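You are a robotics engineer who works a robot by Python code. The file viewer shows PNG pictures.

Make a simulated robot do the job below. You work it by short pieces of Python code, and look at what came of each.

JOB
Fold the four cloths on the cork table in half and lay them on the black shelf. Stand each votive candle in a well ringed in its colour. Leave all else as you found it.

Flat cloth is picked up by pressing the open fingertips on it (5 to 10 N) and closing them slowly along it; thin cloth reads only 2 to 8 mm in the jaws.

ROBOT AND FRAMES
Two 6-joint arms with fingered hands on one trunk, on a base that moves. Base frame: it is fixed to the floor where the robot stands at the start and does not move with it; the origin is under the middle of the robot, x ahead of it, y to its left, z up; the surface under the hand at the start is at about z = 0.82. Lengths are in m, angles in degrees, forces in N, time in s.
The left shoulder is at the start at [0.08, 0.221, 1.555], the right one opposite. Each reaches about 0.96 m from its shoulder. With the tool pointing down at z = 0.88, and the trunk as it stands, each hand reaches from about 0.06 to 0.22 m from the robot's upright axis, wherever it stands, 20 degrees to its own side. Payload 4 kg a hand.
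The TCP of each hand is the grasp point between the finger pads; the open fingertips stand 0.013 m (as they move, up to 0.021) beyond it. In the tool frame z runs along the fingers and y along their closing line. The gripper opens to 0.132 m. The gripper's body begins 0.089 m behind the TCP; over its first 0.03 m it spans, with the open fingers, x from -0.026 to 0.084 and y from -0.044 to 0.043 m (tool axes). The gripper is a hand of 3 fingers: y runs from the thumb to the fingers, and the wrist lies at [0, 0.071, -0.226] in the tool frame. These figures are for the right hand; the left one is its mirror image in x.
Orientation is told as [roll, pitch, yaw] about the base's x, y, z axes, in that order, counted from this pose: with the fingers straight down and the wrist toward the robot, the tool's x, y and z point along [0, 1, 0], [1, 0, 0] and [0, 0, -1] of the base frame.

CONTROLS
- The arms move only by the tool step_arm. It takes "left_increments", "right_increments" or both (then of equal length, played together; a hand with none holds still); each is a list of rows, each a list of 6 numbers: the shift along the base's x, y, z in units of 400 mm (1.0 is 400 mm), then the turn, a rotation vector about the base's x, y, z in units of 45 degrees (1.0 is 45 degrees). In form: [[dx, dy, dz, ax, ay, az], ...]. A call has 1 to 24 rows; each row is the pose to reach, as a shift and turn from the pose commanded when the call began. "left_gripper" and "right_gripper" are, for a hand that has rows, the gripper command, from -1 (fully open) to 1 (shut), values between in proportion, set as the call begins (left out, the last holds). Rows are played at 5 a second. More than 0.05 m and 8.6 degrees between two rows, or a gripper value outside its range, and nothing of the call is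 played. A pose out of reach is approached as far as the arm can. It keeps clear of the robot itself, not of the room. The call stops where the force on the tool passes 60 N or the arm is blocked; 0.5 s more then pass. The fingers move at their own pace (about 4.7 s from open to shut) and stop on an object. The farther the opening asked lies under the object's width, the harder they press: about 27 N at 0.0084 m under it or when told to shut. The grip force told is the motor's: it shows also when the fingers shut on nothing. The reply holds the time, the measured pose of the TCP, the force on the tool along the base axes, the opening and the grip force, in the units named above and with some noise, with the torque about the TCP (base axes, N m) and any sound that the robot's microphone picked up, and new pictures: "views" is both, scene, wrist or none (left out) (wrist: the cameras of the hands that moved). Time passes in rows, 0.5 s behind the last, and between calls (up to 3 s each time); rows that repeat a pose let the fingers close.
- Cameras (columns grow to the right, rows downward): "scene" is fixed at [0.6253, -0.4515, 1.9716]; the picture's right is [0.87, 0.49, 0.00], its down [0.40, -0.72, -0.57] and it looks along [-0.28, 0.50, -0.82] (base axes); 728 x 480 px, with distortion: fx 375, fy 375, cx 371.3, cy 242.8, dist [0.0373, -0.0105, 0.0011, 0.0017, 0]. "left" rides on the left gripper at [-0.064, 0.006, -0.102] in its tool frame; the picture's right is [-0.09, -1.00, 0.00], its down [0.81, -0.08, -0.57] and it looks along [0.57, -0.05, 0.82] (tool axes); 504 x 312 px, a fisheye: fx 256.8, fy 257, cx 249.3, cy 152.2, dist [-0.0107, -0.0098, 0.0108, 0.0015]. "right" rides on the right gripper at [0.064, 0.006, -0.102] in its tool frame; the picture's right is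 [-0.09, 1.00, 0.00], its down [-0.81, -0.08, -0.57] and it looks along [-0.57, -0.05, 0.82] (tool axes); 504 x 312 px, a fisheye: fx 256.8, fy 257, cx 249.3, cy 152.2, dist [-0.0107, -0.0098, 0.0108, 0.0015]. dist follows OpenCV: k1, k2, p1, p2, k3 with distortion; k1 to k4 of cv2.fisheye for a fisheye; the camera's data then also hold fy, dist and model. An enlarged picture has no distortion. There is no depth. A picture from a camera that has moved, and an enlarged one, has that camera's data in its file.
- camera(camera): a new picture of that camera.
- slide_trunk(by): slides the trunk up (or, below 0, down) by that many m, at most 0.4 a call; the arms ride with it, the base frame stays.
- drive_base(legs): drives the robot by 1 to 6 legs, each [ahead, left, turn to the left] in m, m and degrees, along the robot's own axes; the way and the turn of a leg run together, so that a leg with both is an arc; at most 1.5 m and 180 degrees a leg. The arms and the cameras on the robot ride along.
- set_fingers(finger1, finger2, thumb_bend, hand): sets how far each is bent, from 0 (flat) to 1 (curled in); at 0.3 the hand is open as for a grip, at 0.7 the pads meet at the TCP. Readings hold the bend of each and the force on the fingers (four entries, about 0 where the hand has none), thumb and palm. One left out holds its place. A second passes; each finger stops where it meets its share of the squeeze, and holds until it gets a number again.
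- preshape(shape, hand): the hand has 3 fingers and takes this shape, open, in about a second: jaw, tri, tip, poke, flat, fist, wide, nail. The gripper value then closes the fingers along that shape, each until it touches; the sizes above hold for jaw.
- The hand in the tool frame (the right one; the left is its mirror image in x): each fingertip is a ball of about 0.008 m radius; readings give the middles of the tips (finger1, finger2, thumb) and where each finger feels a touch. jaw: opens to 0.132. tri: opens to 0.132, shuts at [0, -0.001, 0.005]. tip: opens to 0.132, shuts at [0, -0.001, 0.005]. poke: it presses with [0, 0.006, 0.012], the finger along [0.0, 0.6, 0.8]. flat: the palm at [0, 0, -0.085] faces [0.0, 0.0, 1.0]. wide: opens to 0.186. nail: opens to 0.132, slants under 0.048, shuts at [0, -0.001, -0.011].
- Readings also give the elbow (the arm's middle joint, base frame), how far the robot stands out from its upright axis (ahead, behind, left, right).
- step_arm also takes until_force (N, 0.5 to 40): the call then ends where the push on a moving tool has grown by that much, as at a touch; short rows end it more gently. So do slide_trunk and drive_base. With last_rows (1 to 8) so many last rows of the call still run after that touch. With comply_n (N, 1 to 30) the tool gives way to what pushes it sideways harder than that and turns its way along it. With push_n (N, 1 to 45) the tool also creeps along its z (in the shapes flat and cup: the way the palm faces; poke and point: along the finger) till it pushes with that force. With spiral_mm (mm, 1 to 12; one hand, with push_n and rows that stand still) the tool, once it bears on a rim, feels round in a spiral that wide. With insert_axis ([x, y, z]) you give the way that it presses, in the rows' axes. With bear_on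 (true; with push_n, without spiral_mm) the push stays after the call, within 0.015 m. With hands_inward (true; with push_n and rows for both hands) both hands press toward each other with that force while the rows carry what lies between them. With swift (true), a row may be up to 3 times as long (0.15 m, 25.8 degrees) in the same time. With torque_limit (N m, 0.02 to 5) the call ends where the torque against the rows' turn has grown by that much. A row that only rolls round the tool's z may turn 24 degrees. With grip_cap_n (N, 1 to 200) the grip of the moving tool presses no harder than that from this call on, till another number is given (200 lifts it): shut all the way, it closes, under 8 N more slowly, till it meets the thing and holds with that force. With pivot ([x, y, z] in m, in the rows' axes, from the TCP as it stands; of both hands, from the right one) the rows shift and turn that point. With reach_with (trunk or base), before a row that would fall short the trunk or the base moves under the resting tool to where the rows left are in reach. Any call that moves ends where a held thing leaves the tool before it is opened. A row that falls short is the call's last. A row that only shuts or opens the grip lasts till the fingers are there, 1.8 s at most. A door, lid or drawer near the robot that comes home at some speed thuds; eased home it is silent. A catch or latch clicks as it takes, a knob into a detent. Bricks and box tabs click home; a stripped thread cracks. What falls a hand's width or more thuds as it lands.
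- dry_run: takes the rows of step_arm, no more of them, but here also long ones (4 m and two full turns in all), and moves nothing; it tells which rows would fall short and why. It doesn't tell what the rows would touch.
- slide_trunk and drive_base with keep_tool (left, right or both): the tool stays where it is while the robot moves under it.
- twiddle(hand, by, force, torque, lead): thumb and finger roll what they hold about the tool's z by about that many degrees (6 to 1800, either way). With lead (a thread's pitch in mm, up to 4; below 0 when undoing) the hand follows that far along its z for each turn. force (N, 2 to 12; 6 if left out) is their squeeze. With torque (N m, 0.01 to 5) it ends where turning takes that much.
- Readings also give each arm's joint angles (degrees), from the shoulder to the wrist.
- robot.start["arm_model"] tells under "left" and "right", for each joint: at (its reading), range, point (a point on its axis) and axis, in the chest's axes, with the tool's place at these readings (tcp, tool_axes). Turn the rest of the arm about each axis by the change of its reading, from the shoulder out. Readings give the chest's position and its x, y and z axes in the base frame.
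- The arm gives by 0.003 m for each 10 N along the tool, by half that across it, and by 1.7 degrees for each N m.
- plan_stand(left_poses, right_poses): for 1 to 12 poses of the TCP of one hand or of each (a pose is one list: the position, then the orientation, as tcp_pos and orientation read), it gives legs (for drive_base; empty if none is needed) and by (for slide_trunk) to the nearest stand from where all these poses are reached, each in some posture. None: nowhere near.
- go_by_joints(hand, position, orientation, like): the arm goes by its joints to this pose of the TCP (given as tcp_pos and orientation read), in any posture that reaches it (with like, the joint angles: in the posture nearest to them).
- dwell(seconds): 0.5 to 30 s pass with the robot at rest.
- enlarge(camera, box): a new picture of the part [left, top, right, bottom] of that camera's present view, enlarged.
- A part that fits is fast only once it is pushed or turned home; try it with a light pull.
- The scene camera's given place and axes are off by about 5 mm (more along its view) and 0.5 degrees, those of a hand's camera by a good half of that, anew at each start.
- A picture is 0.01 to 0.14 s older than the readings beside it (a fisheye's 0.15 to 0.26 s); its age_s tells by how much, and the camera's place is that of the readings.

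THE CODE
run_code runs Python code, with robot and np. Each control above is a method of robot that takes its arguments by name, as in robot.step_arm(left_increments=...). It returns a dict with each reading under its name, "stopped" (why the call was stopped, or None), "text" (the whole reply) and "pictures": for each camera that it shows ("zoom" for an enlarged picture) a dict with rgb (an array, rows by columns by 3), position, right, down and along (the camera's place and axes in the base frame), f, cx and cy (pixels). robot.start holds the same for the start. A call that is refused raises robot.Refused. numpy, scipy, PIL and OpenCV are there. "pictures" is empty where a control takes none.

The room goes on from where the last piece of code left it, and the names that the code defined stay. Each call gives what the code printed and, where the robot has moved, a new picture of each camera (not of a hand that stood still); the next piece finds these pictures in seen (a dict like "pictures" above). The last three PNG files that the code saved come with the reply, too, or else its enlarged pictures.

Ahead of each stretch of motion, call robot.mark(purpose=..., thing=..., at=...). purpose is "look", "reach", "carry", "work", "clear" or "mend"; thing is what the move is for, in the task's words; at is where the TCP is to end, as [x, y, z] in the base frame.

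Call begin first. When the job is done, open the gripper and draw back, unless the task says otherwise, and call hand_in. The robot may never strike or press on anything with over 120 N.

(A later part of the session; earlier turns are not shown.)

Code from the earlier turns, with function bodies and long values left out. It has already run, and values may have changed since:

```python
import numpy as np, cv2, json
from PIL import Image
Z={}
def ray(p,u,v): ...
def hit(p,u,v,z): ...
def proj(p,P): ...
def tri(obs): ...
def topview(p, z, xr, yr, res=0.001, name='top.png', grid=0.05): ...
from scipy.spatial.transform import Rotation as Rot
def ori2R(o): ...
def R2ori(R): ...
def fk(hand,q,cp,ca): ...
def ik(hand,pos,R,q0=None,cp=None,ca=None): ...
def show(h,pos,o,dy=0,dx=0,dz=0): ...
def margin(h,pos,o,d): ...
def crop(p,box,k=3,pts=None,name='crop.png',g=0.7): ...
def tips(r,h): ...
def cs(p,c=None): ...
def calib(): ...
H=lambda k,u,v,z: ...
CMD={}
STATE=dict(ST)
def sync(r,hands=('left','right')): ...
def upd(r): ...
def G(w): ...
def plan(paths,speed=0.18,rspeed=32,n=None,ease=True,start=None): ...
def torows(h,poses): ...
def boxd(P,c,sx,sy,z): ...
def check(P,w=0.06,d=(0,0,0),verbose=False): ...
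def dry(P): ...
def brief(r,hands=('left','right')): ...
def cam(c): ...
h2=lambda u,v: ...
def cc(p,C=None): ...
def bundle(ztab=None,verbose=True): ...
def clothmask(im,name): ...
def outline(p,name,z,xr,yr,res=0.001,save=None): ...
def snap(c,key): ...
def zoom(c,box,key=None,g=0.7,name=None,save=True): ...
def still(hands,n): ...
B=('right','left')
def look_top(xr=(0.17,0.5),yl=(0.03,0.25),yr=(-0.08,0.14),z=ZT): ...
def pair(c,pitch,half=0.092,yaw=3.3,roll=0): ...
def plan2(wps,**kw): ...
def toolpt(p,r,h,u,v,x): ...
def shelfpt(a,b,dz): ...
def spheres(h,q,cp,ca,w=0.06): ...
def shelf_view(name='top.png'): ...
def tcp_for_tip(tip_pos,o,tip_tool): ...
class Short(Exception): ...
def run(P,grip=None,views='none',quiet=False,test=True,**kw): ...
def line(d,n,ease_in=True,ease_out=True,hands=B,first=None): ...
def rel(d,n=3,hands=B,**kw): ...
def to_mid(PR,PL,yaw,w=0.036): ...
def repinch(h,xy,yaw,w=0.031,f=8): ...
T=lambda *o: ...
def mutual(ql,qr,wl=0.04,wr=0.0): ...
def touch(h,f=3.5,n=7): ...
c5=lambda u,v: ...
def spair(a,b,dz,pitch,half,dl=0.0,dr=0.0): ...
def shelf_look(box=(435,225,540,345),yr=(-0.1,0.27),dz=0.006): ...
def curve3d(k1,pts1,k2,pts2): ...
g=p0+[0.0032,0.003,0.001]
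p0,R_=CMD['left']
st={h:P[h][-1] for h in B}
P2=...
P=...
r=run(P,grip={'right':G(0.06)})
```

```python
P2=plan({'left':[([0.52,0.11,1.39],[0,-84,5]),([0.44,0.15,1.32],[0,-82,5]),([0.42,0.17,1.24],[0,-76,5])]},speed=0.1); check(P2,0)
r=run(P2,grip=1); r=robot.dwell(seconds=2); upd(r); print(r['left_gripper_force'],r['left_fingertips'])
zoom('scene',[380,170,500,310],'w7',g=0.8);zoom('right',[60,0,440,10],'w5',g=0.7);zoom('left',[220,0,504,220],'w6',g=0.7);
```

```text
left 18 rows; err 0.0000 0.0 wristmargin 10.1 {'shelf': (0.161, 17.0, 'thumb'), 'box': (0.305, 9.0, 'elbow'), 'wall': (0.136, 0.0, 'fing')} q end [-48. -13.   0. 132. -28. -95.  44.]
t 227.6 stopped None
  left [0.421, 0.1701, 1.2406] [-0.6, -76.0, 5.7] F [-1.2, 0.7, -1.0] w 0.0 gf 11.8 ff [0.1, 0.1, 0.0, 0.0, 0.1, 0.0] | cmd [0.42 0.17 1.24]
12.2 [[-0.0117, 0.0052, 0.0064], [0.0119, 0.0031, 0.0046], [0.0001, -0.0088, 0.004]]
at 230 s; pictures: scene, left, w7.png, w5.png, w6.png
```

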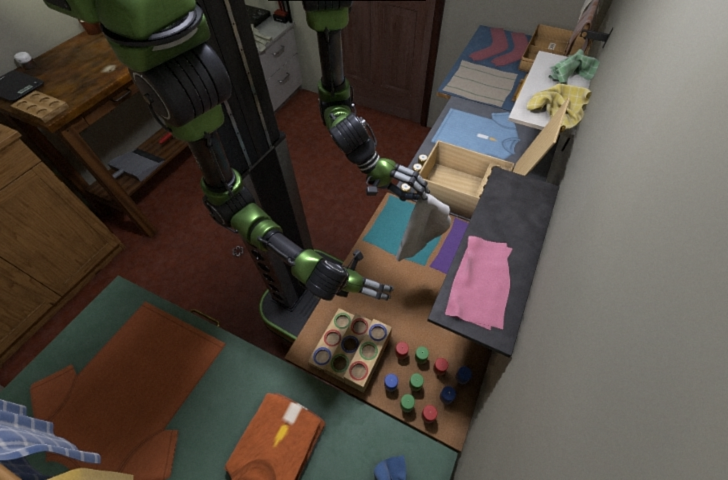

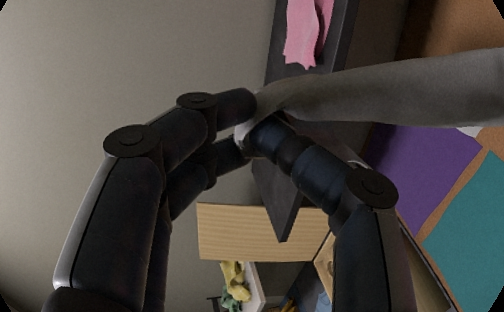

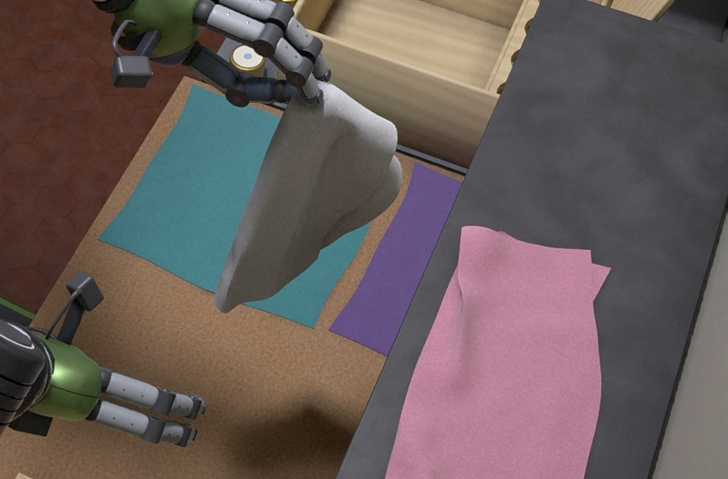

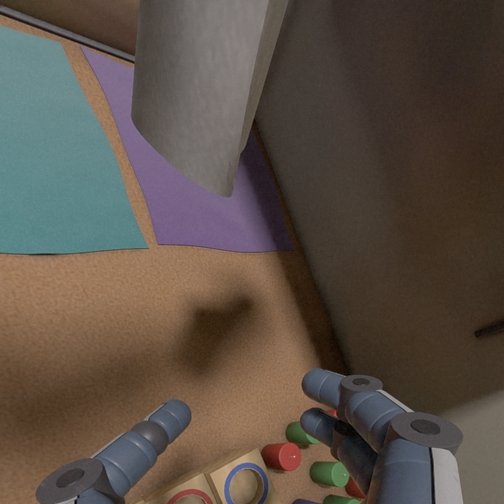

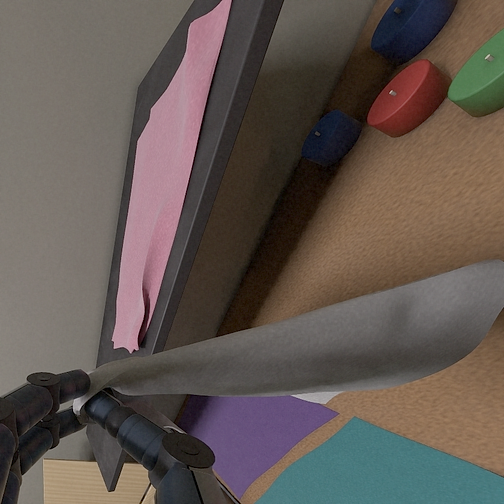

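```python
ps=snap('scene','x0'); pr=snap('right','x1'); pl=snap('left','x2')
def sv(p,name,g=0.7,s=1):
    im=Image.fromarray(((p['rgb']/255.)**g*255).astype(np.uint8))
    if s!=1: im=im.resize((int(im.width*s),int(im.height*s)),Image.LANCZOS)
    im.save(name)
sv(ps,'a.png',0.8,2); sv(pr,'b.png',0.7,2); sv(pl,'c.png',0.7,2)
print({k:STATE[k] for k in STATE})
```

```text
'left_wrist_torque': [-0.1, -0.12, -0.11], 'left_opening': 0.0, 'left_gripper_force': 12.2, 'left_shape': 'jaw', 'left_bend': [0.71, 0.72, 0.7], 'left_finger forces': [0.0, 0.0, 0.1, 0.1, 0.0, 0.0], 'left_fingertips': [[-0.0117, 0.0052, 0.0064], [0.0119, 0.0031, 0.0046], [0.0001, -0.0088, 0.004]], 'left_joint angles': [-49.0, -12.6, 0.0, 135.1, -28.3, -97.7, 44.3], 'left_elbow': [0.01, 0.403, 1.21], 'right_tcp_pos': [0.3993, -0.0099, 1.0096], 'right_orientation': [40.0, -31.9, -18.0], 'right_force': [-1.8, -1.2, -0.4], 'right_wrist_torque': [0.19, -0.23, -0.06], 'right_opening': 0.0593, 'right_gripper_force': 0.1, 'right_shape': 'jaw', 'right_bend': [0.52, 0.52, 0.52], 'right_finger forces': [0.0, 0.0, 0.0, 0.0, 0.1, 0.1], 'right_fingertips': [[0.0122, 0.0379, 0.0047], [-0.0126, 0.0376, 0.0053], [-0.0006, -0.0393, 0.0043]], 'right_joint angles': [10.3, -15.0, 0.0, 108.6, 31.4, -102.3, -12.1], 'right_elbow': [-0.02, -0.061, 1.213], 'trunk travel left (down, up)': [-0.837, 0.003], 'robot x, y, heading': [-0.0379, 0.149, -0.1], 'stands out': [0.49, 0.29, 0.32, 0.34], 'chest position': [-0.0319, 0.1281, 1.5875], 'chest axes': [[1.0, 0.0002, -0.0054], [-0.0002, 0.9999, 0.0132], [0.0054, -0.0132, 0.9999]], 'pictures': {'scene': {'position': array([ 0.6253, -0.4515,  1.9716]), 'right': array([0.8729, 0.4879, 0.    ]), 'down': array([ 0.4016, -0.7185, -0.5678]), 'along': array([-0.277 ,  0.4957, -0.8232]), 'f':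 375.0, 'cx': 371.3, 'cy': 242.8, 'fy': 375.0, 'dist': array([ 0.0373, -0.0105,  0.0011,  0.0017,  0.    ]), 'model': 'radial', 'age_s': 0.09, 'rgb': array([[[ 87, 109,  68],
        [ 83, 108,  64],
        [ 83, 107,  65],
        ...,
        [170, 168, 160],
        [168, 166, 159],
        [168, 164, 157]],

       [[ 85, 109,  68],
        [ 85, 110,  67],
        [ 84, 108,  66],
        ...,
        [171, 168, 161],
        [170, 166, 160],
        [170, 165, 159]],

       [[ 85, 108,  67],
        [ 85, 109,  67],
        [ 84, 109,  67],
        ...,
        [169, 166, 160],
        [169, 167, 160],
        [169, 167, 161]],

       ...,

       [[137, 105,  67],
        [140, 107,  70],
        [143, 111,  73],
        ...,
        [116, 113, 105],
        [115, 113, 104],
        [115, 111, 104]],

       [[132, 100,  64],
        [135, 104,  67],
        [139, 107,  70],
        ...,
        [115, 113, 105],
        [114, 113, 103],
        [115, 111, 104]],

       [[127,  96,  61],
        [130,  98,  62],
        [133, 101,  65],
        ...,
        [116, 113, 105],
        [114, 113, 105],
        [115, 113, 105]]], shape=(480, 728, 3), dtype=uint8)}, 'right': {'position': array([ 0.6012, -0.2671,  1.0428]), 'right': array([ 0.9958, -0.0887,  0.0224]), 'down': array([-0.0854, -0.813 ,  0.576 ]), 'along': array([-0.0329, -0.5755, -0.8172]), 'f': 256.8, 'cx': 249.3, 'cy': 152.2, 'fy': 257.0, 'dist': array([-0.0107, -0.0098,  0.0108,  0.0015]), 'model': 'fisheye', 'age_s': 0.23, 'rgb': array([[[1, 0, 1],
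        [1, 2, 1],
        [0, 1, 0],
        ...,
        [0, 0, 0],
        [0, 0, 1],
        [0, 1, 0]],

       [[0, 0, 0],
        [1, 1, 0],
        [0, 0, 0],
        ...,
        [0, 0, 0],
        [0, 1, 1],
        [1, 2, 1]],

       [[1, 0, 0],
        [1, 1, 1],
        [0, 0, 0],
        ...,
        [1, 0, 1],
        [1, 1, 1],
        [2, 1, 2]],

       ...,

       [[2, 1, 4],
        [2, 1, 2],
        [1, 0, 0],
        ...,
        [0, 0, 0],
        [0, 0, 0],
        [0, 0, 0]],

       [[3, 3, 4],
        [2, 2, 2],
        [1, 0, 1],
        ...,
        [1, 0, 0],
        [1, 0, 0],
        [0, 0, 0]],

       [[1, 0, 0],
        [1, 1, 0],
        [1, 2, 1],
        ...,
        [0, 0, 0],
        [0, 0, 1],
        [0, 0, 0]]], shape=(312, 504, 3), dtype=uint8)}, 'left': {'position': array([0.4487, 0.5282, 1.0442]), 'right': array([-0.9957, -0.0923,  0.0036]), 'down': array([-0.0734,  0.814 ,  0.5761]), 'along': array([-0.0562,  0.5734, -0.8173]), 'f': 256.8, 'cx': 249.3, 'cy': 152.2, 'fy': 257.0, 'dist': array([-0.0107, -0.0098,  0.0108,  0.0015]), 'model': 'fisheye', 'age_s': 0.188, 'rgb': array([[[0, 0, 2],
        [1, 3, 2],
        [2, 3, 2],
        ...,
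        [1, 1, 0],
        [0, 1, 0],
        [0, 0, 0]],

       [[0, 0, 0],
        [0, 0, 1],
        [0, 0, 1],
        ...,
        [0, 0, 0],
        [0, 0, 0],
        [0, 0, 0]],

       [[0, 0, 0],
        [0, 0, 0],
        [0, 0, 0],
        ...,
        [0, 0, 0],
        [0, 0, 0],
        [2, 1, 1]],

       ...,

       [[1, 1, 0],
        [0, 0, 0],
        [0, 0, 0],
        ...,
        [2, 2, 3],
        [0, 0, 1],
        [2, 1, 1]],

       [[1, 1, 2],
        [1, 1, 1],
        [1, 2, 0],
        ...,
        [1, 2, 2],
        [1, 1, 1],
        [1, 0, 0]],

       [[0, 0, 1],
        [2, 1, 2],
        [0, 1, 0],
        ...,
        [0, 0, 0],
        [0, 1, 1],
        [2, 1, 2]]], shape=(312, 504, 3), dtype=uint8)}}, 'arm_model': {'left': {'at': [42.07, 32.71, 0.0, 48.07, -26.75, -110.19, -44.91], 'range': [[-107.0, 107.0], [-66.0, 124.0], [0.0, 0.0], [2.0, 147.0], [-164.0, 164.0], [-115.0, 115.0], [-172.0, 172.0]], 'point': [[0.0611, 0.2335, 0.1016], [0.0623, 0.2327, -0.002], [0.1085, 0.2727, -0.0965], [0.2398, 0.3876, -0.2962], [0.3161, 0.4555, -0.3509], [0.4869, 0.609, -0.3874], [0.4431, 0.6083, -0.4419]], 'axis': [[-0.0114, 0.0076, 0.9999], [0.6699, -0.7423, 0.0133], [0.0, 0.0, 0.0], [0.6699, -0.7423, 0.0133], [-0.7346, -0.6601, 0.1569], [0.5498, -0.7146, -0.4326], [0.6268, 0.0106, 0.7791]], 'slides': [False, False, False, False, False, False, False], 'tcp': [0.4316152000000001, 0.5987351200000001, -0.6134840200000001], 'tool_axes': [[8.314900111225227e-05, 1.0000117413886656, -0.005854802523149286], [0.9999183738089676, -1.3264495580827147e-05, 0.00965482880374976], [0.009654988631444891, -0.005854648483201295, -0.9999301153421599]]}, 'right': {'at': [10.08, 35.24, 0.0, 45.23, -7.68, -117.74, -11.37], 'range': [[-107.0, 107.0], [-66.0, 124.0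], [0.0, 0.0], [2.0, 147.0], [-164.0, 164.0], [-115.0, 115.0], [-172.0, 172.0]], 'point': [[0.0611, -0.2082, 0.1049], [0.0623, -0.209, 0.0013], [0.1272, -0.221, -0.0897], [0.309, -0.2544, -0.2799], [0.4097, -0.2726, -0.3342], [0.636, -0.3131, -0.3698], [0.5935, -0.3143, -0.4254]], 'axis': [[0.0114, -0.0076, -0.9999], [-0.1751, -0.9845, 0.0055], [0.0, 0.0, 0.0], [-0.1751, -0.9845, 0.0055], [0.9728, -0.1739, -0.1531], [-0.1533, -0.9786, 0.1375], [-0.6066, -0.0167, -0.7948]], 'slides': [False, False, False, False, False, False, False], 'tcp': [0.58662559, -0.32467704, -0.6062978800000001], 'tool_axes': [[-0.00327131392185017, 0.9999615696674042, -0.011128203858865128], [0.9993782582693117, 0.0036621766892448826, 0.034055539028427034], [0.03409362702649606, -0.011009434599381009, -0.9993518466187767]]}}, "left joints allow a turn about the tool's z of": [230.0, -100.0], "right joints allow a turn about the tool's z of": [190.0, -150.0], 'left_mean force': [-1.34, 0.67, -1.01], 'right_mean force': [-1.59, -1.22, -0.35], 'stopped in row 1 (left hand)': 'the held thing left the tool; the commanded pose is now the measured one', 'stopped in row 4 (left hand)': "the force on the tool changed by as much as was asked; the commanded pose now lies on the row's line, as far along as the tool got", 'right hand out of reach, approached as far as the arm can': 'row 2 (row 2: joint 5 at its end (1 is at the shoulder); short by 0.007 m and 2.0 degrees)', 'stopped in row 5 (right hand)': "the force on the tool changed by as much as was asked; the commanded pose now lies on the row's line, as far along as the tool got", 'left_touch': [None, None, [-0.0043, -0.0102, 0.0147]], 'stopped in row 6 (left hand)': "the force on the tool changed by as much as was asked; the commanded pose now lies on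 the row's line, as far along as the tool got", 'stopped in row 6 (right hand)': "the force on the tool changed by as much as was asked; the commanded pose now lies on the row's line, as far along as the tool got"}
at 230 s; pictures: a.png, b.png, c.png
```

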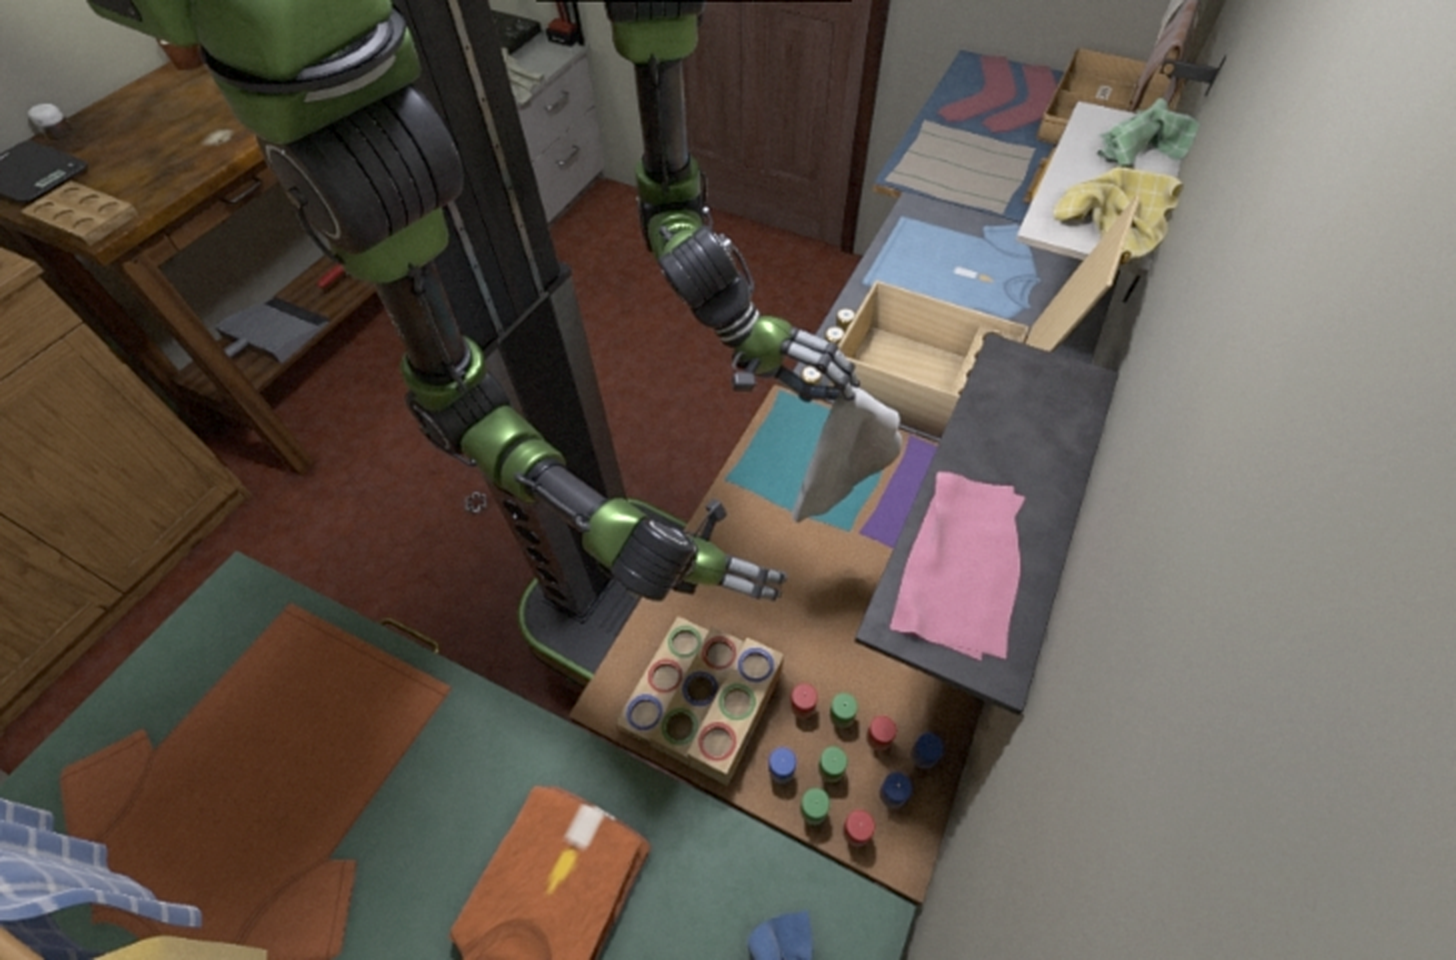

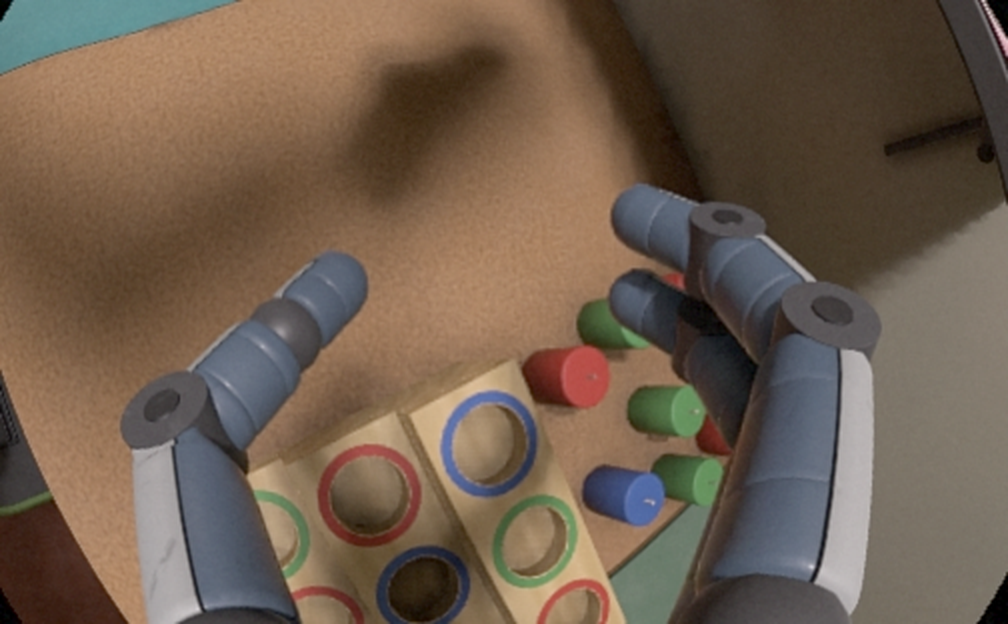

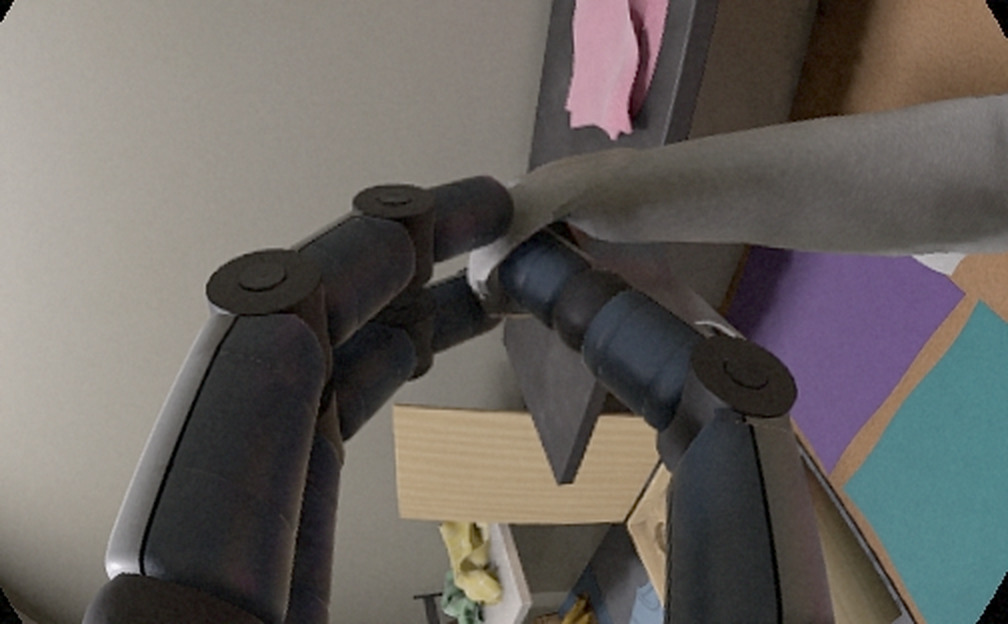

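```python
zoom('scene',[370,170,490,280],'x3',g=0.8)
zoom('right',[60,0,440,10],'x4',g=0.7)
zoom('left',[300,0,504,200],'x5',g=0.7)
for k in ('x3','x4','x5'): print(Z[k]['rgb'].shape,Z[k]['f'],Z[k]['position'],Z[k]['along'])
```

```text
(479, 728, 3) 1633.8 [ 0.6253 -0.4515  1.9716] [-0.277   0.4957 -0.8232]
(504, 504, 3) 227.9 [ 0.3394 -0.007   1.1145] [ 0.4834 -0.066  -0.873 ]
(504, 504, 3) 206.3 [0.3302 0.0986 1.2725] [ 0.7263  0.639  -0.2532]
at 230 s; pictures: x3.png, x4.png, x5.png
```

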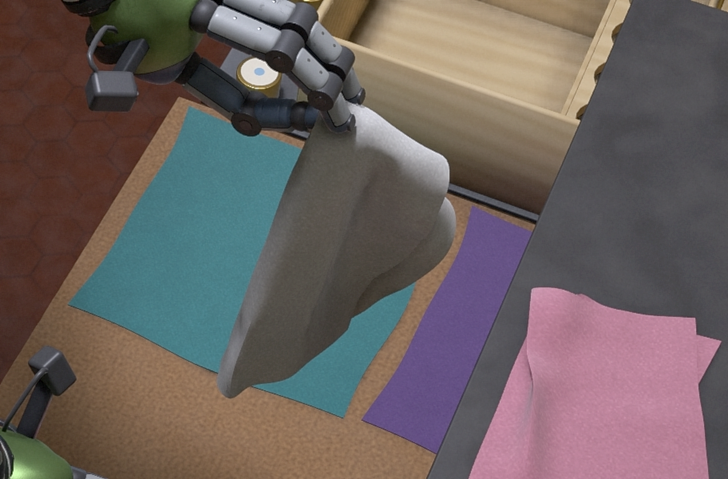

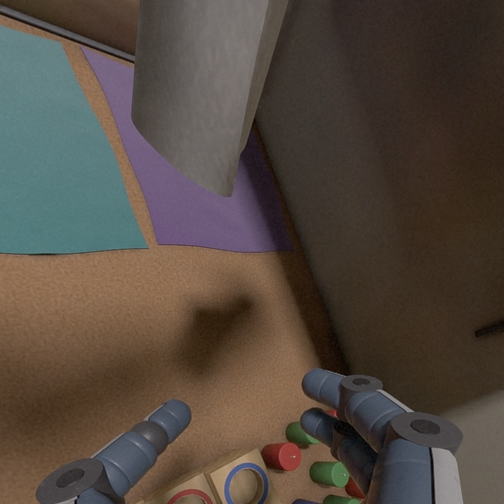

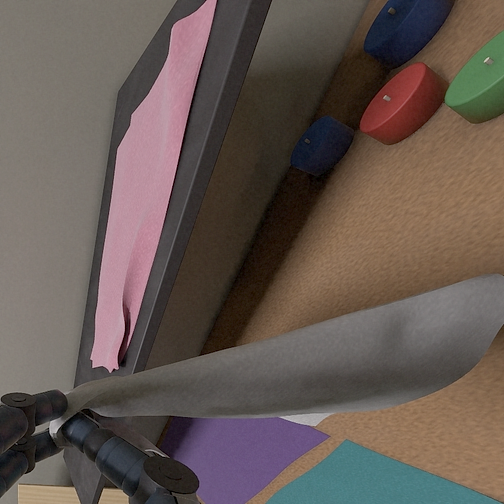

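```python
zoom('left',[380,0,504,312],'x6',g=0.7)
zoom('right',[150,0,330,4],'x7',g=0.7)
zoom('scene',[385,190,465,270],'x8',g=0.7)
print(T(('x4',230,196),('x3',228,397)))
print(T(('x4',133,120),('x3',228,397)))
```

```text
(array([0.412 , 0.0783, 1.039 ]), [0.0009246653096902001, 0.0009246653096905319])
(array([0.3962, 0.1019, 1.0226]), [0.015262503879318417, 0.01526250387931838])
at 230 s; pictures: x6.png, x7.png, x8.png
```

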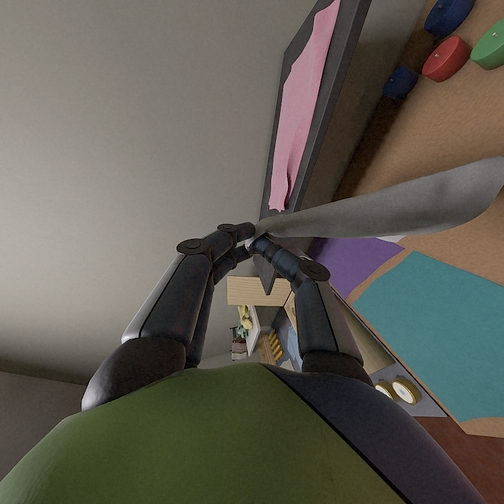

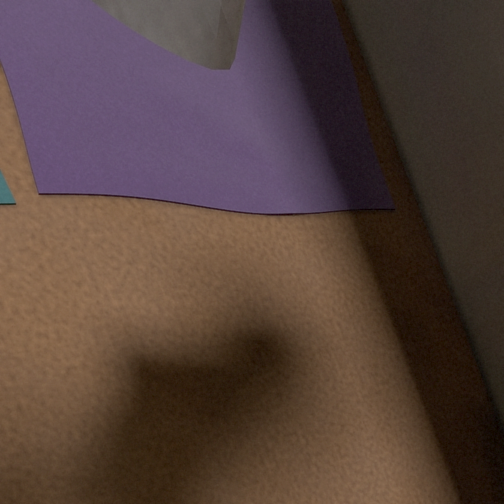

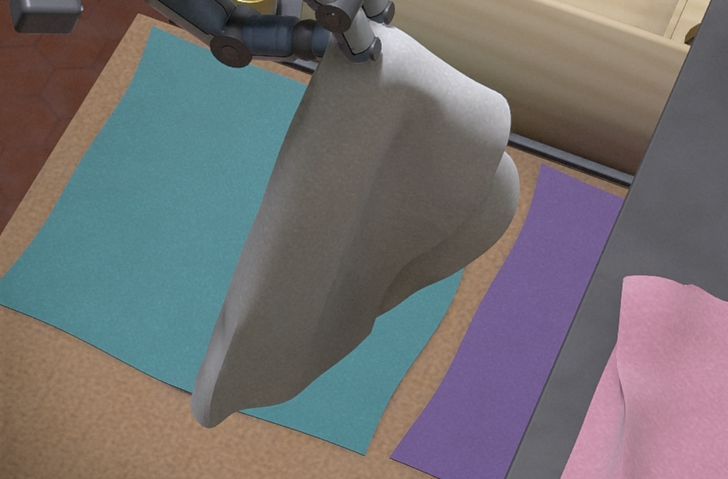

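```python
print(proj(cc(Z['x5']),[0.412,0.0783,1.039]),proj(cc(Z['x6']),[0.412,0.0783,1.039]))
for uv in [(465,375),(450,385),(480,350),(420,397),(320,425)]:
    print(uv,T(('x4',133,120),('x5',*uv)))
pinch=np.array(STATE['left_tcp_pos'])
# ray of x4 (133,120) projected into x5 and x8
o,d=ray(cc(Z['x4']),133,120)
for t in np.arange(0.12,0.30,0.02):
    X=o+t*d; print(X.round(3),round(np.linalg.norm(X-pinch),3),proj(cc(Z['x5']),X).round(0),proj(cc(Z['x8']),X).round(0))
zoom('right',[60,0,440,1],'x9',g=0.7)
zoom('right',[0,0,504,1],'x10',g=0.7)
zoom('left',[440,0,504,200],'x11',g=0.7)
```

```text
[[490.9315 271.4339]] [[496.5004 154.4817]]
(465, 375) (array([0.3895, 0.1199, 1.0235]), [0.0001654360965631432, 0.00016543609656304527])
(450, 385) (array([0.3913, 0.1262, 1.019 ]), [0.0007023687750073712, 0.0007023687750073339])
(480, 350) (array([0.3888, 0.1087, 1.0319]), [0.0032607116366104067, 0.00326071163661045])
(420, 397) (array([0.396 , 0.1371, 1.0112]), [2.7488153262158253e-05, 2.7488153262304505e-05])
(320, 425) (array([0.4232, 0.1874, 0.9766]), [0.008477540659583756, 0.008477540659583787])
[0.377 0.086 1.048] 0.215 [[614. 298.]] [[150. 377.]]
[0.383 0.101 1.037] 0.219 [[531. 341.]] [[174. 371.]]
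[0.389 0.117 1.026] 0.224 [[473. 370.]] [[198. 365.]]
[0.394 0.133 1.014] 0.231 [[430. 392.]] [[221. 359.]]
[0.4   0.148 1.003] 0.24 [[398. 408.]] [[243. 353.]]
[0.406 0.164 0.992] 0.249 [[372. 421.]] [[265. 348.]]
[0.412 0.179 0.981] 0.26 [[351. 432.]] [[287. 342.]]
[0.417 0.195 0.97 ] 0.272 [[334. 441.]] [[307. 337.]]
[0.423 0.21  0.959] 0.285 [[320. 448.]] [[328. 332.]]
at 230 s; pictures: x9.png, x10.png, x11.png
```

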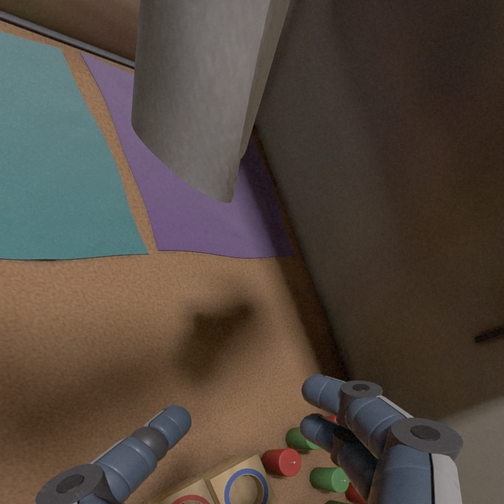

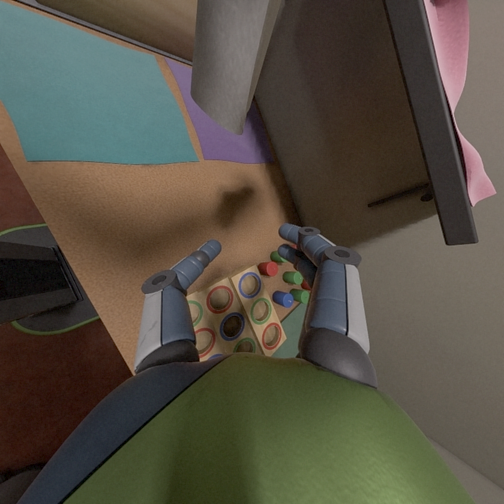

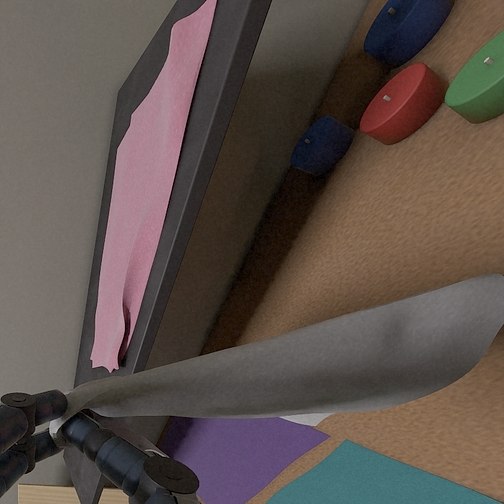

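```python
o,d=ray(cc(Z['x8']),378,318)
for t in np.arange(1.05,1.25,0.02):
    X=o+t*d; print(X.round(3),round(np.linalg.norm(X-pinch),3),proj(cc(Z['x5']),X).round(0),proj(cc(Z['x4']),X).round(0))
cp=np.array(STATE['chest position']); ca=STATE['chest axes']
ql0=np.array(STATE['left_joint angles'],float); qr0=np.array(STATE['right_joint angles'],float)
for pos,o in [([0.44,0.17,1.42],[0,-85,5]),([0.44,0.17,1.46],[0,-88,5]),([0.44,0.2,1.46],[0,-85,-15]),([0.44,0.17,1.5],[0,-90,5])]:
    q,e,ea=ik('left',np.array(pos),ori2R(o),ql0,cp,ca); print(pos,o,q.round(0),round(e,4),round(ea,1))
```

```text
[0.47  0.131 1.108] 0.147 [[220. 343.]] [[ 457. -243.]]
[0.467 0.142 1.091] 0.159 [[230. 360.]] [[ 377. -153.]]
[0.464 0.153 1.075] 0.172 [[239. 375.]] [[320. -90.]]
[0.461 0.164 1.059] 0.187 [[247. 389.]] [[277. -43.]]
[0.458 0.176 1.042] 0.202 [[254. 401.]] [[245.  -6.]]
[0.455 0.187 1.026] 0.218 [[261. 413.]] [[219.  23.]]
[0.452 0.198 1.009] 0.235 [[267. 423.]] [[197.  47.]]
[0.449 0.209 0.993] 0.253 [[273. 433.]] [[180.  66.]]
[0.446 0.22  0.977] 0.27 [[278. 442.]] [[165.  83.]]
[0.443 0.231 0.96 ] 0.288 [[283. 450.]] [[152.  97.]]
[0.44, 0.17, 1.42] [0, -85, 5] [ -47.    6.    0.  145.  -37. -113.   25.] 0.0 0.0
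[0.44, 0.17, 1.46] [0, -88, 5] [ -47.   10.    0.  146.  -40. -115.   21.] 0.0003 0.2
[0.44, 0.2, 1.46] [0, -85, -15] [ -30.   11.    0.  147.  -15. -115.    6.] 0.0467 4.5
[0.44, 0.17, 1.5] [0, -90, 5] [ -48.   14.    0.  147.  -44. -115.   17.] 0.0041 2.2
at 230 s; pictures: none, as the robot has not moved
```

```python
def Raz(az,el,spin=0):
    a,e=np.radians([az,el]); z=np.array([np.cos(a)*np.cos(e),np.sin(a)*np.cos(e),np.sin(e)])
    x=np.array([-np.cos(a)*np.sin(e),-np.sin(a)*np.sin(e),np.cos(e)]); y=np.cross(z,x)
    return np.c_[x,y,z]@Rot.from_euler('z',spin,degrees=True).as_matrix()
def ikpath(h,P,q0=None):
    q=np.array(STATE[h+'_joint angles'] if q0 is None else q0,float); out=[]
    for p,R in P:
        q,e,ea=ik(h,p,R,q,cp,ca); out.append((q,e,ea))
    return out
for pos,o in [([0.48,0.17,1.42],[0,-90,0]),([0.48,0.17,1.42],[0,-90,-20]),([0.46,0.12,1.42],[0,-90,-20]),([0.46,0.12,1.42],[0,-90,-30]),([0.46,0.10,1.40],[0,-86,-30]),([0.46,0.17,1.40],[0,-86,0])]:
    q,e,ea=ik('left',np.array(pos),ori2R(o),ql0,cp,ca); print(pos,o,q.round(0),round(e,4),round(ea,1))
for tgt in ([0.46,0.187,1.15],[0.46,0.13,1.15]):
  for az in (30,45,62):
    for el in (20,35,50):
        R=Raz(az,el); P=plan({'right':[(np.array(tgt)-0.07*R[:,2],R),(tgt,R)]})
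        o=ikpath('right',P['right']); print(tgt,az,el,o[-1][0].round(0),round(max(x[1] for x in o),3),round(max(abs(x[0][5]) for x in o)))
```

```text
[0.48, 0.17, 1.42] [0, -90, 0] [ -39.    4.    0.  142.  -29. -101.   21.] 0.0 0.0
[0.48, 0.17, 1.42] [0, -90, -20] [-24.   0.   0. 146.  -2. -96.   2.] 0.0 0.0
[0.46, 0.12, 1.42] [0, -90, -20] [-35.   1.   0. 145. -11. -96.   9.] 0.0 0.0
[0.46, 0.12, 1.42] [0, -90, -30] [-27.   1.   0. 145.   3. -96.  -2.] 0.0 0.0
[0.46, 0.1, 1.4] [0, -86, -30] [-31.   2.   0. 142.   0. -98.   0.] 0.0 0.0
[0.46, 0.17, 1.4] [0, -86, 0] [ -41.    2.    0.  143.  -29. -104.   23.] 0.0 0.0
[0.46, 0.187, 1.15] 30 20 [-22. -11.   0.  84. 120. -58. -43.] 0.0 101
[0.46, 0.187, 1.15] 30 35 [-22.  -3.   0.  66. 132. -73. -66.] 0.0 101
[0.46, 0.187, 1.15] 30 50 [-23.  12.   0.  37. 136. -93. -86.] 0.008 106
[0.46, 0.187, 1.15] 45 20 [-12.  -6.   0.  80. 109. -79. -33.] 0.0 105
[0.46, 0.187, 1.15] 45 35 [-14.   2.   0.  60. 119. -90. -54.] 0.0 106
[0.46, 0.187, 1.15] 45 50 [ -18.   20.    0.   24.  123. -108.  -80.] 0.014 114
[0.46, 0.187, 1.15] 62 20 [  -6.    3.    0.   69.  102. -101.  -28.] 0.006 115
[0.46, 0.187, 1.15] 62 35 [  -9.   12.    0.   48.  110. -109.  -49.] 0.009 115
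[0.46, 0.187, 1.15] 62 50 [ -14.   20.    0.   27.  114. -115.  -68.] 0.02 115
[0.46, 0.13, 1.15] 30 20 [-10. -13.   0.  86. 114. -68. -38.] 0.0 101
[0.46, 0.13, 1.15] 30 35 [-12.  -5.   0.  69. 125. -80. -60.] 0.0 101
[0.46, 0.13, 1.15] 30 50 [-14.   8.   0.  43. 131. -97. -80.] 0.006 112
[0.46, 0.13, 1.15] 45 20 [ -2.  -7.   0.  81. 106. -89. -30.] 0.0 109
[0.46, 0.13, 1.15] 45 35 [ -5.   1.   0.  62. 115. -97. -50.] 0.0 112
[0.46, 0.13, 1.15] 45 50 [  -9.   15.    0.   32.  119. -112.  -74.] 0.012 115
[0.46, 0.13, 1.15] 62 20 [   3.    3.    0.   70.  100. -109.  -26.] 0.013 115
[0.46, 0.13, 1.15] 62 35 [  -1.   10.    0.   50.  107. -115.  -46.] 0.017 115
[0.46, 0.13, 1.15] 62 50 [  -6.   13.    0.   41.  114. -115.  -59.] 0.025 115
at 230 s; pictures: none, as the robot has not moved
```

```python
Rr=Raz(30,35); so=np.array([0.405,0.095,1.095])
P=plan({'left':[([0.44,0.155,1.36],[0,-84,-13]),([0.46,0.12,1.42],[0,-90,-30])],
        'right':[([0.395,0.03,1.03],Rot.from_matrix(np.array([CMD['right'][1],Rr])).mean().as_matrix()),(so,Rr)]},speed=0.12,rspeed=30)
print(len(P['left'])); check(P,0.05)
ol=ikpath('left',P['left']); orr=ikpath('right',P['right'])
print(min(mutual(a[0],b[0],0,0.05) for a,b in zip(ol,orr)))
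dry(P)
```

```text
17
left 17 rows; err 0.0000 0.0 wristmargin 18.8 {'shelf': (0.154, 0.0, 'thumb'), 'box': (0.294, 15.0, 'elbow'), 'wall': (0.277, 16.0, 'fing')} q end [-27.   1.   0. 145.   3. -96.  -2.]
right 17 rows; err 0.0000 0.0 wristmargin 13.5 {'shelf': (0.117, 16.0, 'fing'), 'box': (0.376, 16.0, 'thumb'), 'wall': (0.32, 16.0, 'fing')} q end [ -6.  -8.   0.  59. 123. -91. -67.]
(0.142, 'cam', 'wrist')
left hand would fall short: row 10, 11, 12, 13, 14, 15 (row 10: joint 3 at its end (1 is at the shoulder); short by 0.006 m and 1.0 degrees; another posture of the arm reaches the last pose; with reach_with the robot looks for a place from which the rows are in reach)
left fingertips at the last pose, as now bent (base frame): [[0.461, 0.107, 1.425], [0.472, 0.128, 1.424], [0.465, 0.118, 1.411]]
right fingertips at the last pose, as now bent (base frame): [[0.421, 0.061, 1.107], [0.433, 0.067, 1.087], [0.388, 0.13, 1.096]]
at 230 s; pictures: scene
```

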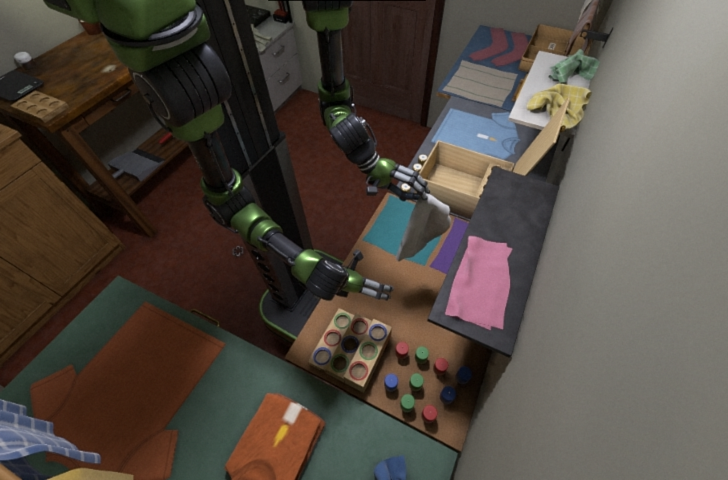

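```python
so=np.array([0.425,0.085,1.085])
P=plan({'left':[([0.462,0.145,1.35],[0,-84,-13]),([0.482,0.105,1.41],[0,-90,-30])],
        'right':[([0.405,0.025,1.025],Rot.from_matrix(np.array([CMD['right'][1],Rr])).mean().as_matrix()),(so,Rr)]},speed=0.12,rspeed=30)
check(P,0.05)
robot.mark(purpose='mend',thing='white cloth: take a corner with the right hand',at=so.tolist())
r=run(P,grip={'right':G(0.045)},views='both')
```

```text
left 17 rows; err 0.0000 0.0 wristmargin 20.5 {'shelf': (0.152, 0.0, 'thumb'), 'box': (0.292, 15.0, 'elbow'), 'wall': (0.256, 16.0, 'fing')} q end [-28.   3.   0. 140.   2. -93.  -1.]
right 17 rows; err 0.0000 0.0 wristmargin 13.5 {'shelf': (0.1, 16.0, 'fing'), 'box': (0.384, 16.0, 'thumb'), 'wall': (0.3, 16.0, 'fing')} q end [ -3.  -3.   0.  52. 121. -94. -68.]
t 234.4 stopped None
  left [0.4834, 0.1054, 1.4104] [-57.6, -89.7, 27.8] F [-1.6, 0.4, -2.9] w 0.0 gf 12.5 ff [0.0, 0.1, 0.1, 0.0, 0.0, 0.0] | cmd [0.482 0.105 1.41 ]
  right [0.4246, 0.0844, 1.0838] [125.1, -0.1, -60.1] F [-6.2, 1.4, -0.8] w 0.0454 gf 0.1 ff [0.0, 0.0, 0.0, 0.0, 0.0, 0.0] | cmd [0.425 0.085 1.085]
at 234 s; pictures: scene, right, left
```

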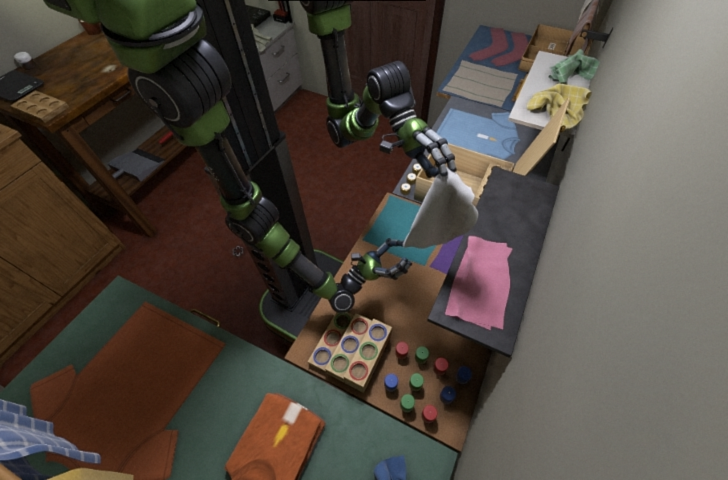

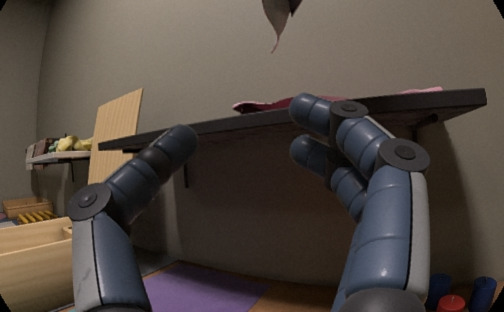

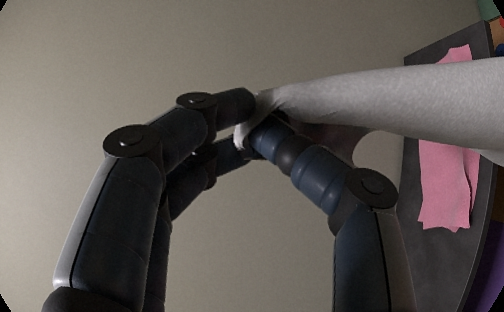

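```python
zoom('right',[130,0,430,4],'y1',g=0.6)
zoom('scene',[385,160,495,270],'y2',g=0.8)
zoom('left',[440,0,504,260],'y3',g=0.7)
```

```text
at 235 s; pictures: y1.png, y2.png, y3.png
```

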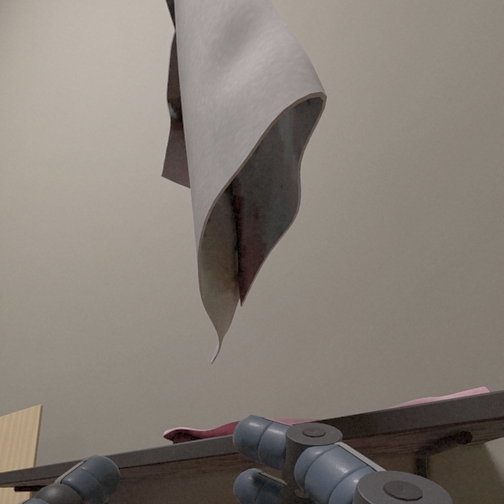

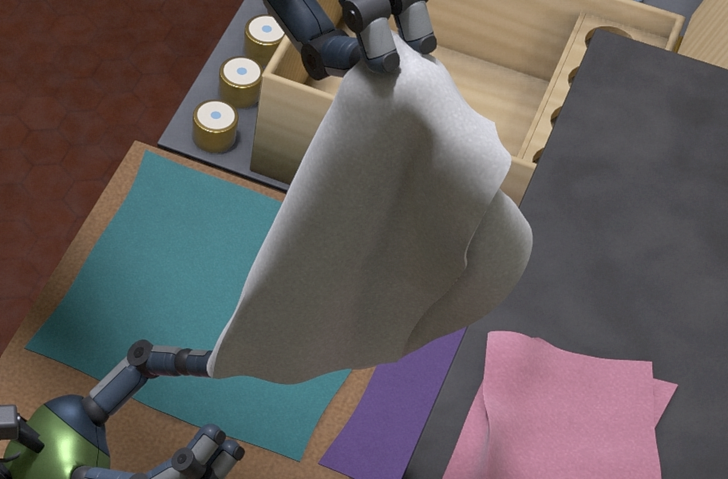

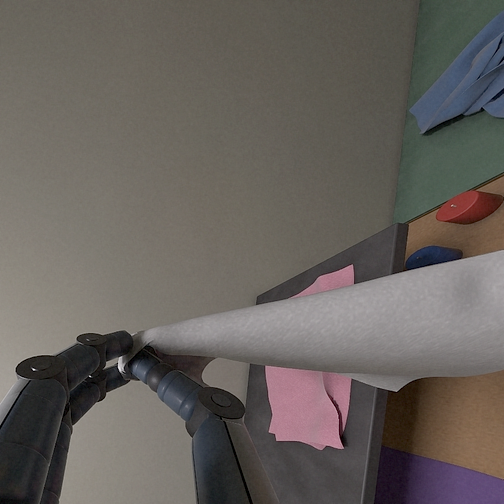

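```python
pinch=np.array(STATE['left_tcp_pos'])
A=T(('y1',212,362),('y3',395,391)); Bc=T(('y1',241,305),('y2',402,358)); Ap=T(('y1',324,96),('y2',211,375))
for X in (A,Bc,Ap): print(X,np.linalg.norm(X[0]-pinch))
zoom('right',[235,0,315,70],'y4',g=0.55)
zoom('left',[470,130,504,200],'y5',g=0.7)
```

```text
(array([0.5146, 0.1095, 1.1617]), [0.0004889399747792306, 0.0004889399747791825]) 0.2507202551073735
(array([0.5321, 0.0944, 1.2019]), [0.0009179184229339754, 0.0009179184229339057]) 0.21443261764839
(array([0.4441, 0.0283, 1.2062]), [0.0010170720905788634, 0.001017072090578908]) 0.22179810723509852
at 235 s; pictures: y4.png, y5.png
```

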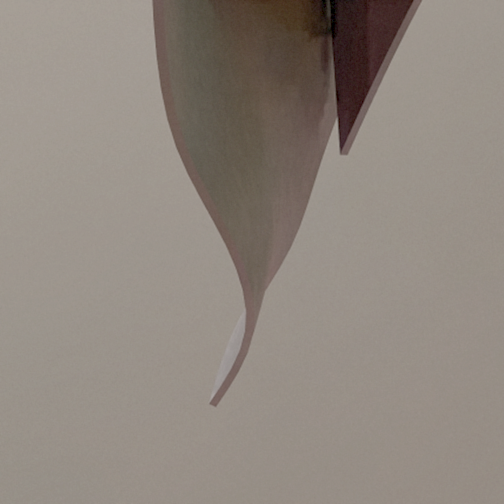

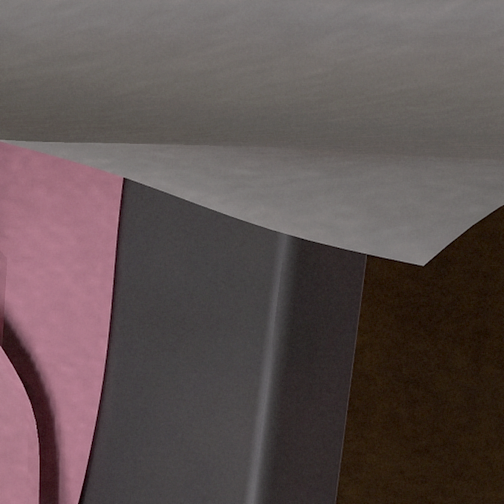

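```python
print(T(('y4',213,405),('y5',424,265)))
print('long edge'); curve3d('y5',[(360,253),(300,238),(200,205),(100,170),(10,144)],'y4',[(210,402),(225,360),(244,312),(265,292),(300,225),(335,120),(330,0)])
print('bottom edge'); curve3d('y5',[(450,243),(475,223),(502,205)],'y4',[(213,405),(235,370),(252,330),(250,295),(225,235),(180,160),(160,80)])
```

```text
(array([0.5142, 0.1097, 1.1607]), [0.0004474431956532631, 0.0004474431956533207])
long edge
(360, 253) [0.5161 0.1085 1.1677] 0.0 [225. 359.]
(300, 238) [0.5187 0.1073 1.173 ] 0.0 [238. 327.]
(200, 205) [0.5243 0.104  1.1808] 0.0 [270. 282.]
(100, 170) [0.5291 0.1002 1.1905] 0.0 [301. 223.]
(10, 144) [0.5328 0.0975 1.2007] 0.0 [321. 162.]
bottom edge
(450, 243) [0.5116 0.1059 1.1625] 0.0 [230. 379.]
(475, 223) [0.5092 0.1029 1.1638] 0.0 [240. 358.]
(502, 205) [0.5067 0.1002 1.1651] 0.0 [248. 338.]
at 235 s; pictures: none, as the robot has not moved
```

```python
A0=np.array([0.5142,0.1097,1.1607]); e1=np.array([0.41,-0.26,0.87]); e1/=np.linalg.norm(e1); e2=np.array([-0.62,-0.70,0.34]); e2/=np.linalg.norm(e2)
nn=np.cross(e1,e2); nn/=np.linalg.norm(nn); print(nn)
gp=A0+0.016*e1+0.017*e2; print(gp,proj(cc(Z['y4']),gp),proj(cc(Z['y5']),gp))
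def Rzy(z,y):
    z=np.array(z,float)/np.linalg.norm(z); y=np.array(y,float); y=y-(y@z)*z; y/=np.linalg.norm(y); return np.c_[np.cross(y,z),y,z]
qr0=np.array(STATE['right_joint angles'],float)
for az in (-30,-15,0,15):
    for el in (45,55,65):
        z=Raz(az,el)[:,2]; R=Rzy(z,[0.55,-0.75,-0.3])
        t=gp-0.004*z
        P=plan({'right':[(t-0.045*z,R),(t,R)]}); o=ikpath('right',P['right'])
        print(az,el,'e1',round(np.degrees(np.arccos(z@e1))),'e2',round(np.degrees(np.arccos(z@e2))),'n',round(np.degrees(np.arccos(R[:,1]@nn))),o[-1][0].round(0),round(max(x[1] for x in o),3),round(max(abs(x[0][5]) for x in o)),round(min(x[0][3] for x in o)))
```

```text
[ 0.5391 -0.7029 -0.4641]
[0.5102 0.0936 1.1805] [[293.682  223.0794]] [[366.3341 141.8405]]
-30 45 e1 16 e2 84 n 15 [ -24.   22.    0.   22.  164. -115.  -79.] 0.021 115 12
-30 55 e1 6 e2 80 n 6 [ -24.   21.    0.   24.  164. -115.  -80.] 0.032 115 12
-30 65 e1 4 e2 77 n 5 [ -23.   20.    0.   26.  161. -115.  -82.] 0.044 115 12
-15 45 e1 19 e2 93 n 11 [ -24.   23.    0.   18.  164. -115.  -78.] 0.006 115 13
-15 55 e1 11 e2 88 n 5 [ -24.   21.    0.   22.  162. -115.  -79.] 0.021 115 12
-15 65 e1 9 e2 82 n 8 [ -20.   20.    0.   25.  154. -115.  -81.] 0.036 115 12
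0 45 e1 25 e2 101 n 7 [-20.   9.   0.  45. 158. -98. -68.] 0.0 109 28
0 55 e1 18 e2 94 n 7 [ -18.   21.    0.   21.  151. -115.  -76.] 0.014 115 13
0 65 e1 15 e2 87 n 12 [ -17.   21.    0.   24.  147. -115.  -79.] 0.031 115 12
15 45 e1 32 e2 108 n 9 [-13.   8.   0.  48. 144. -98. -60.] 0.0 106 38
15 55 e1 25 e2 100 n 12 [ -13.   21.    0.   23.  140. -115.  -74.] 0.011 115 16
15 65 e1 21 e2 91 n 17 [ -13.   21.    0.   25.  139. -115.  -78.] 0.028 115 12
at 235 s; pictures: none, as the robot has not moved
```

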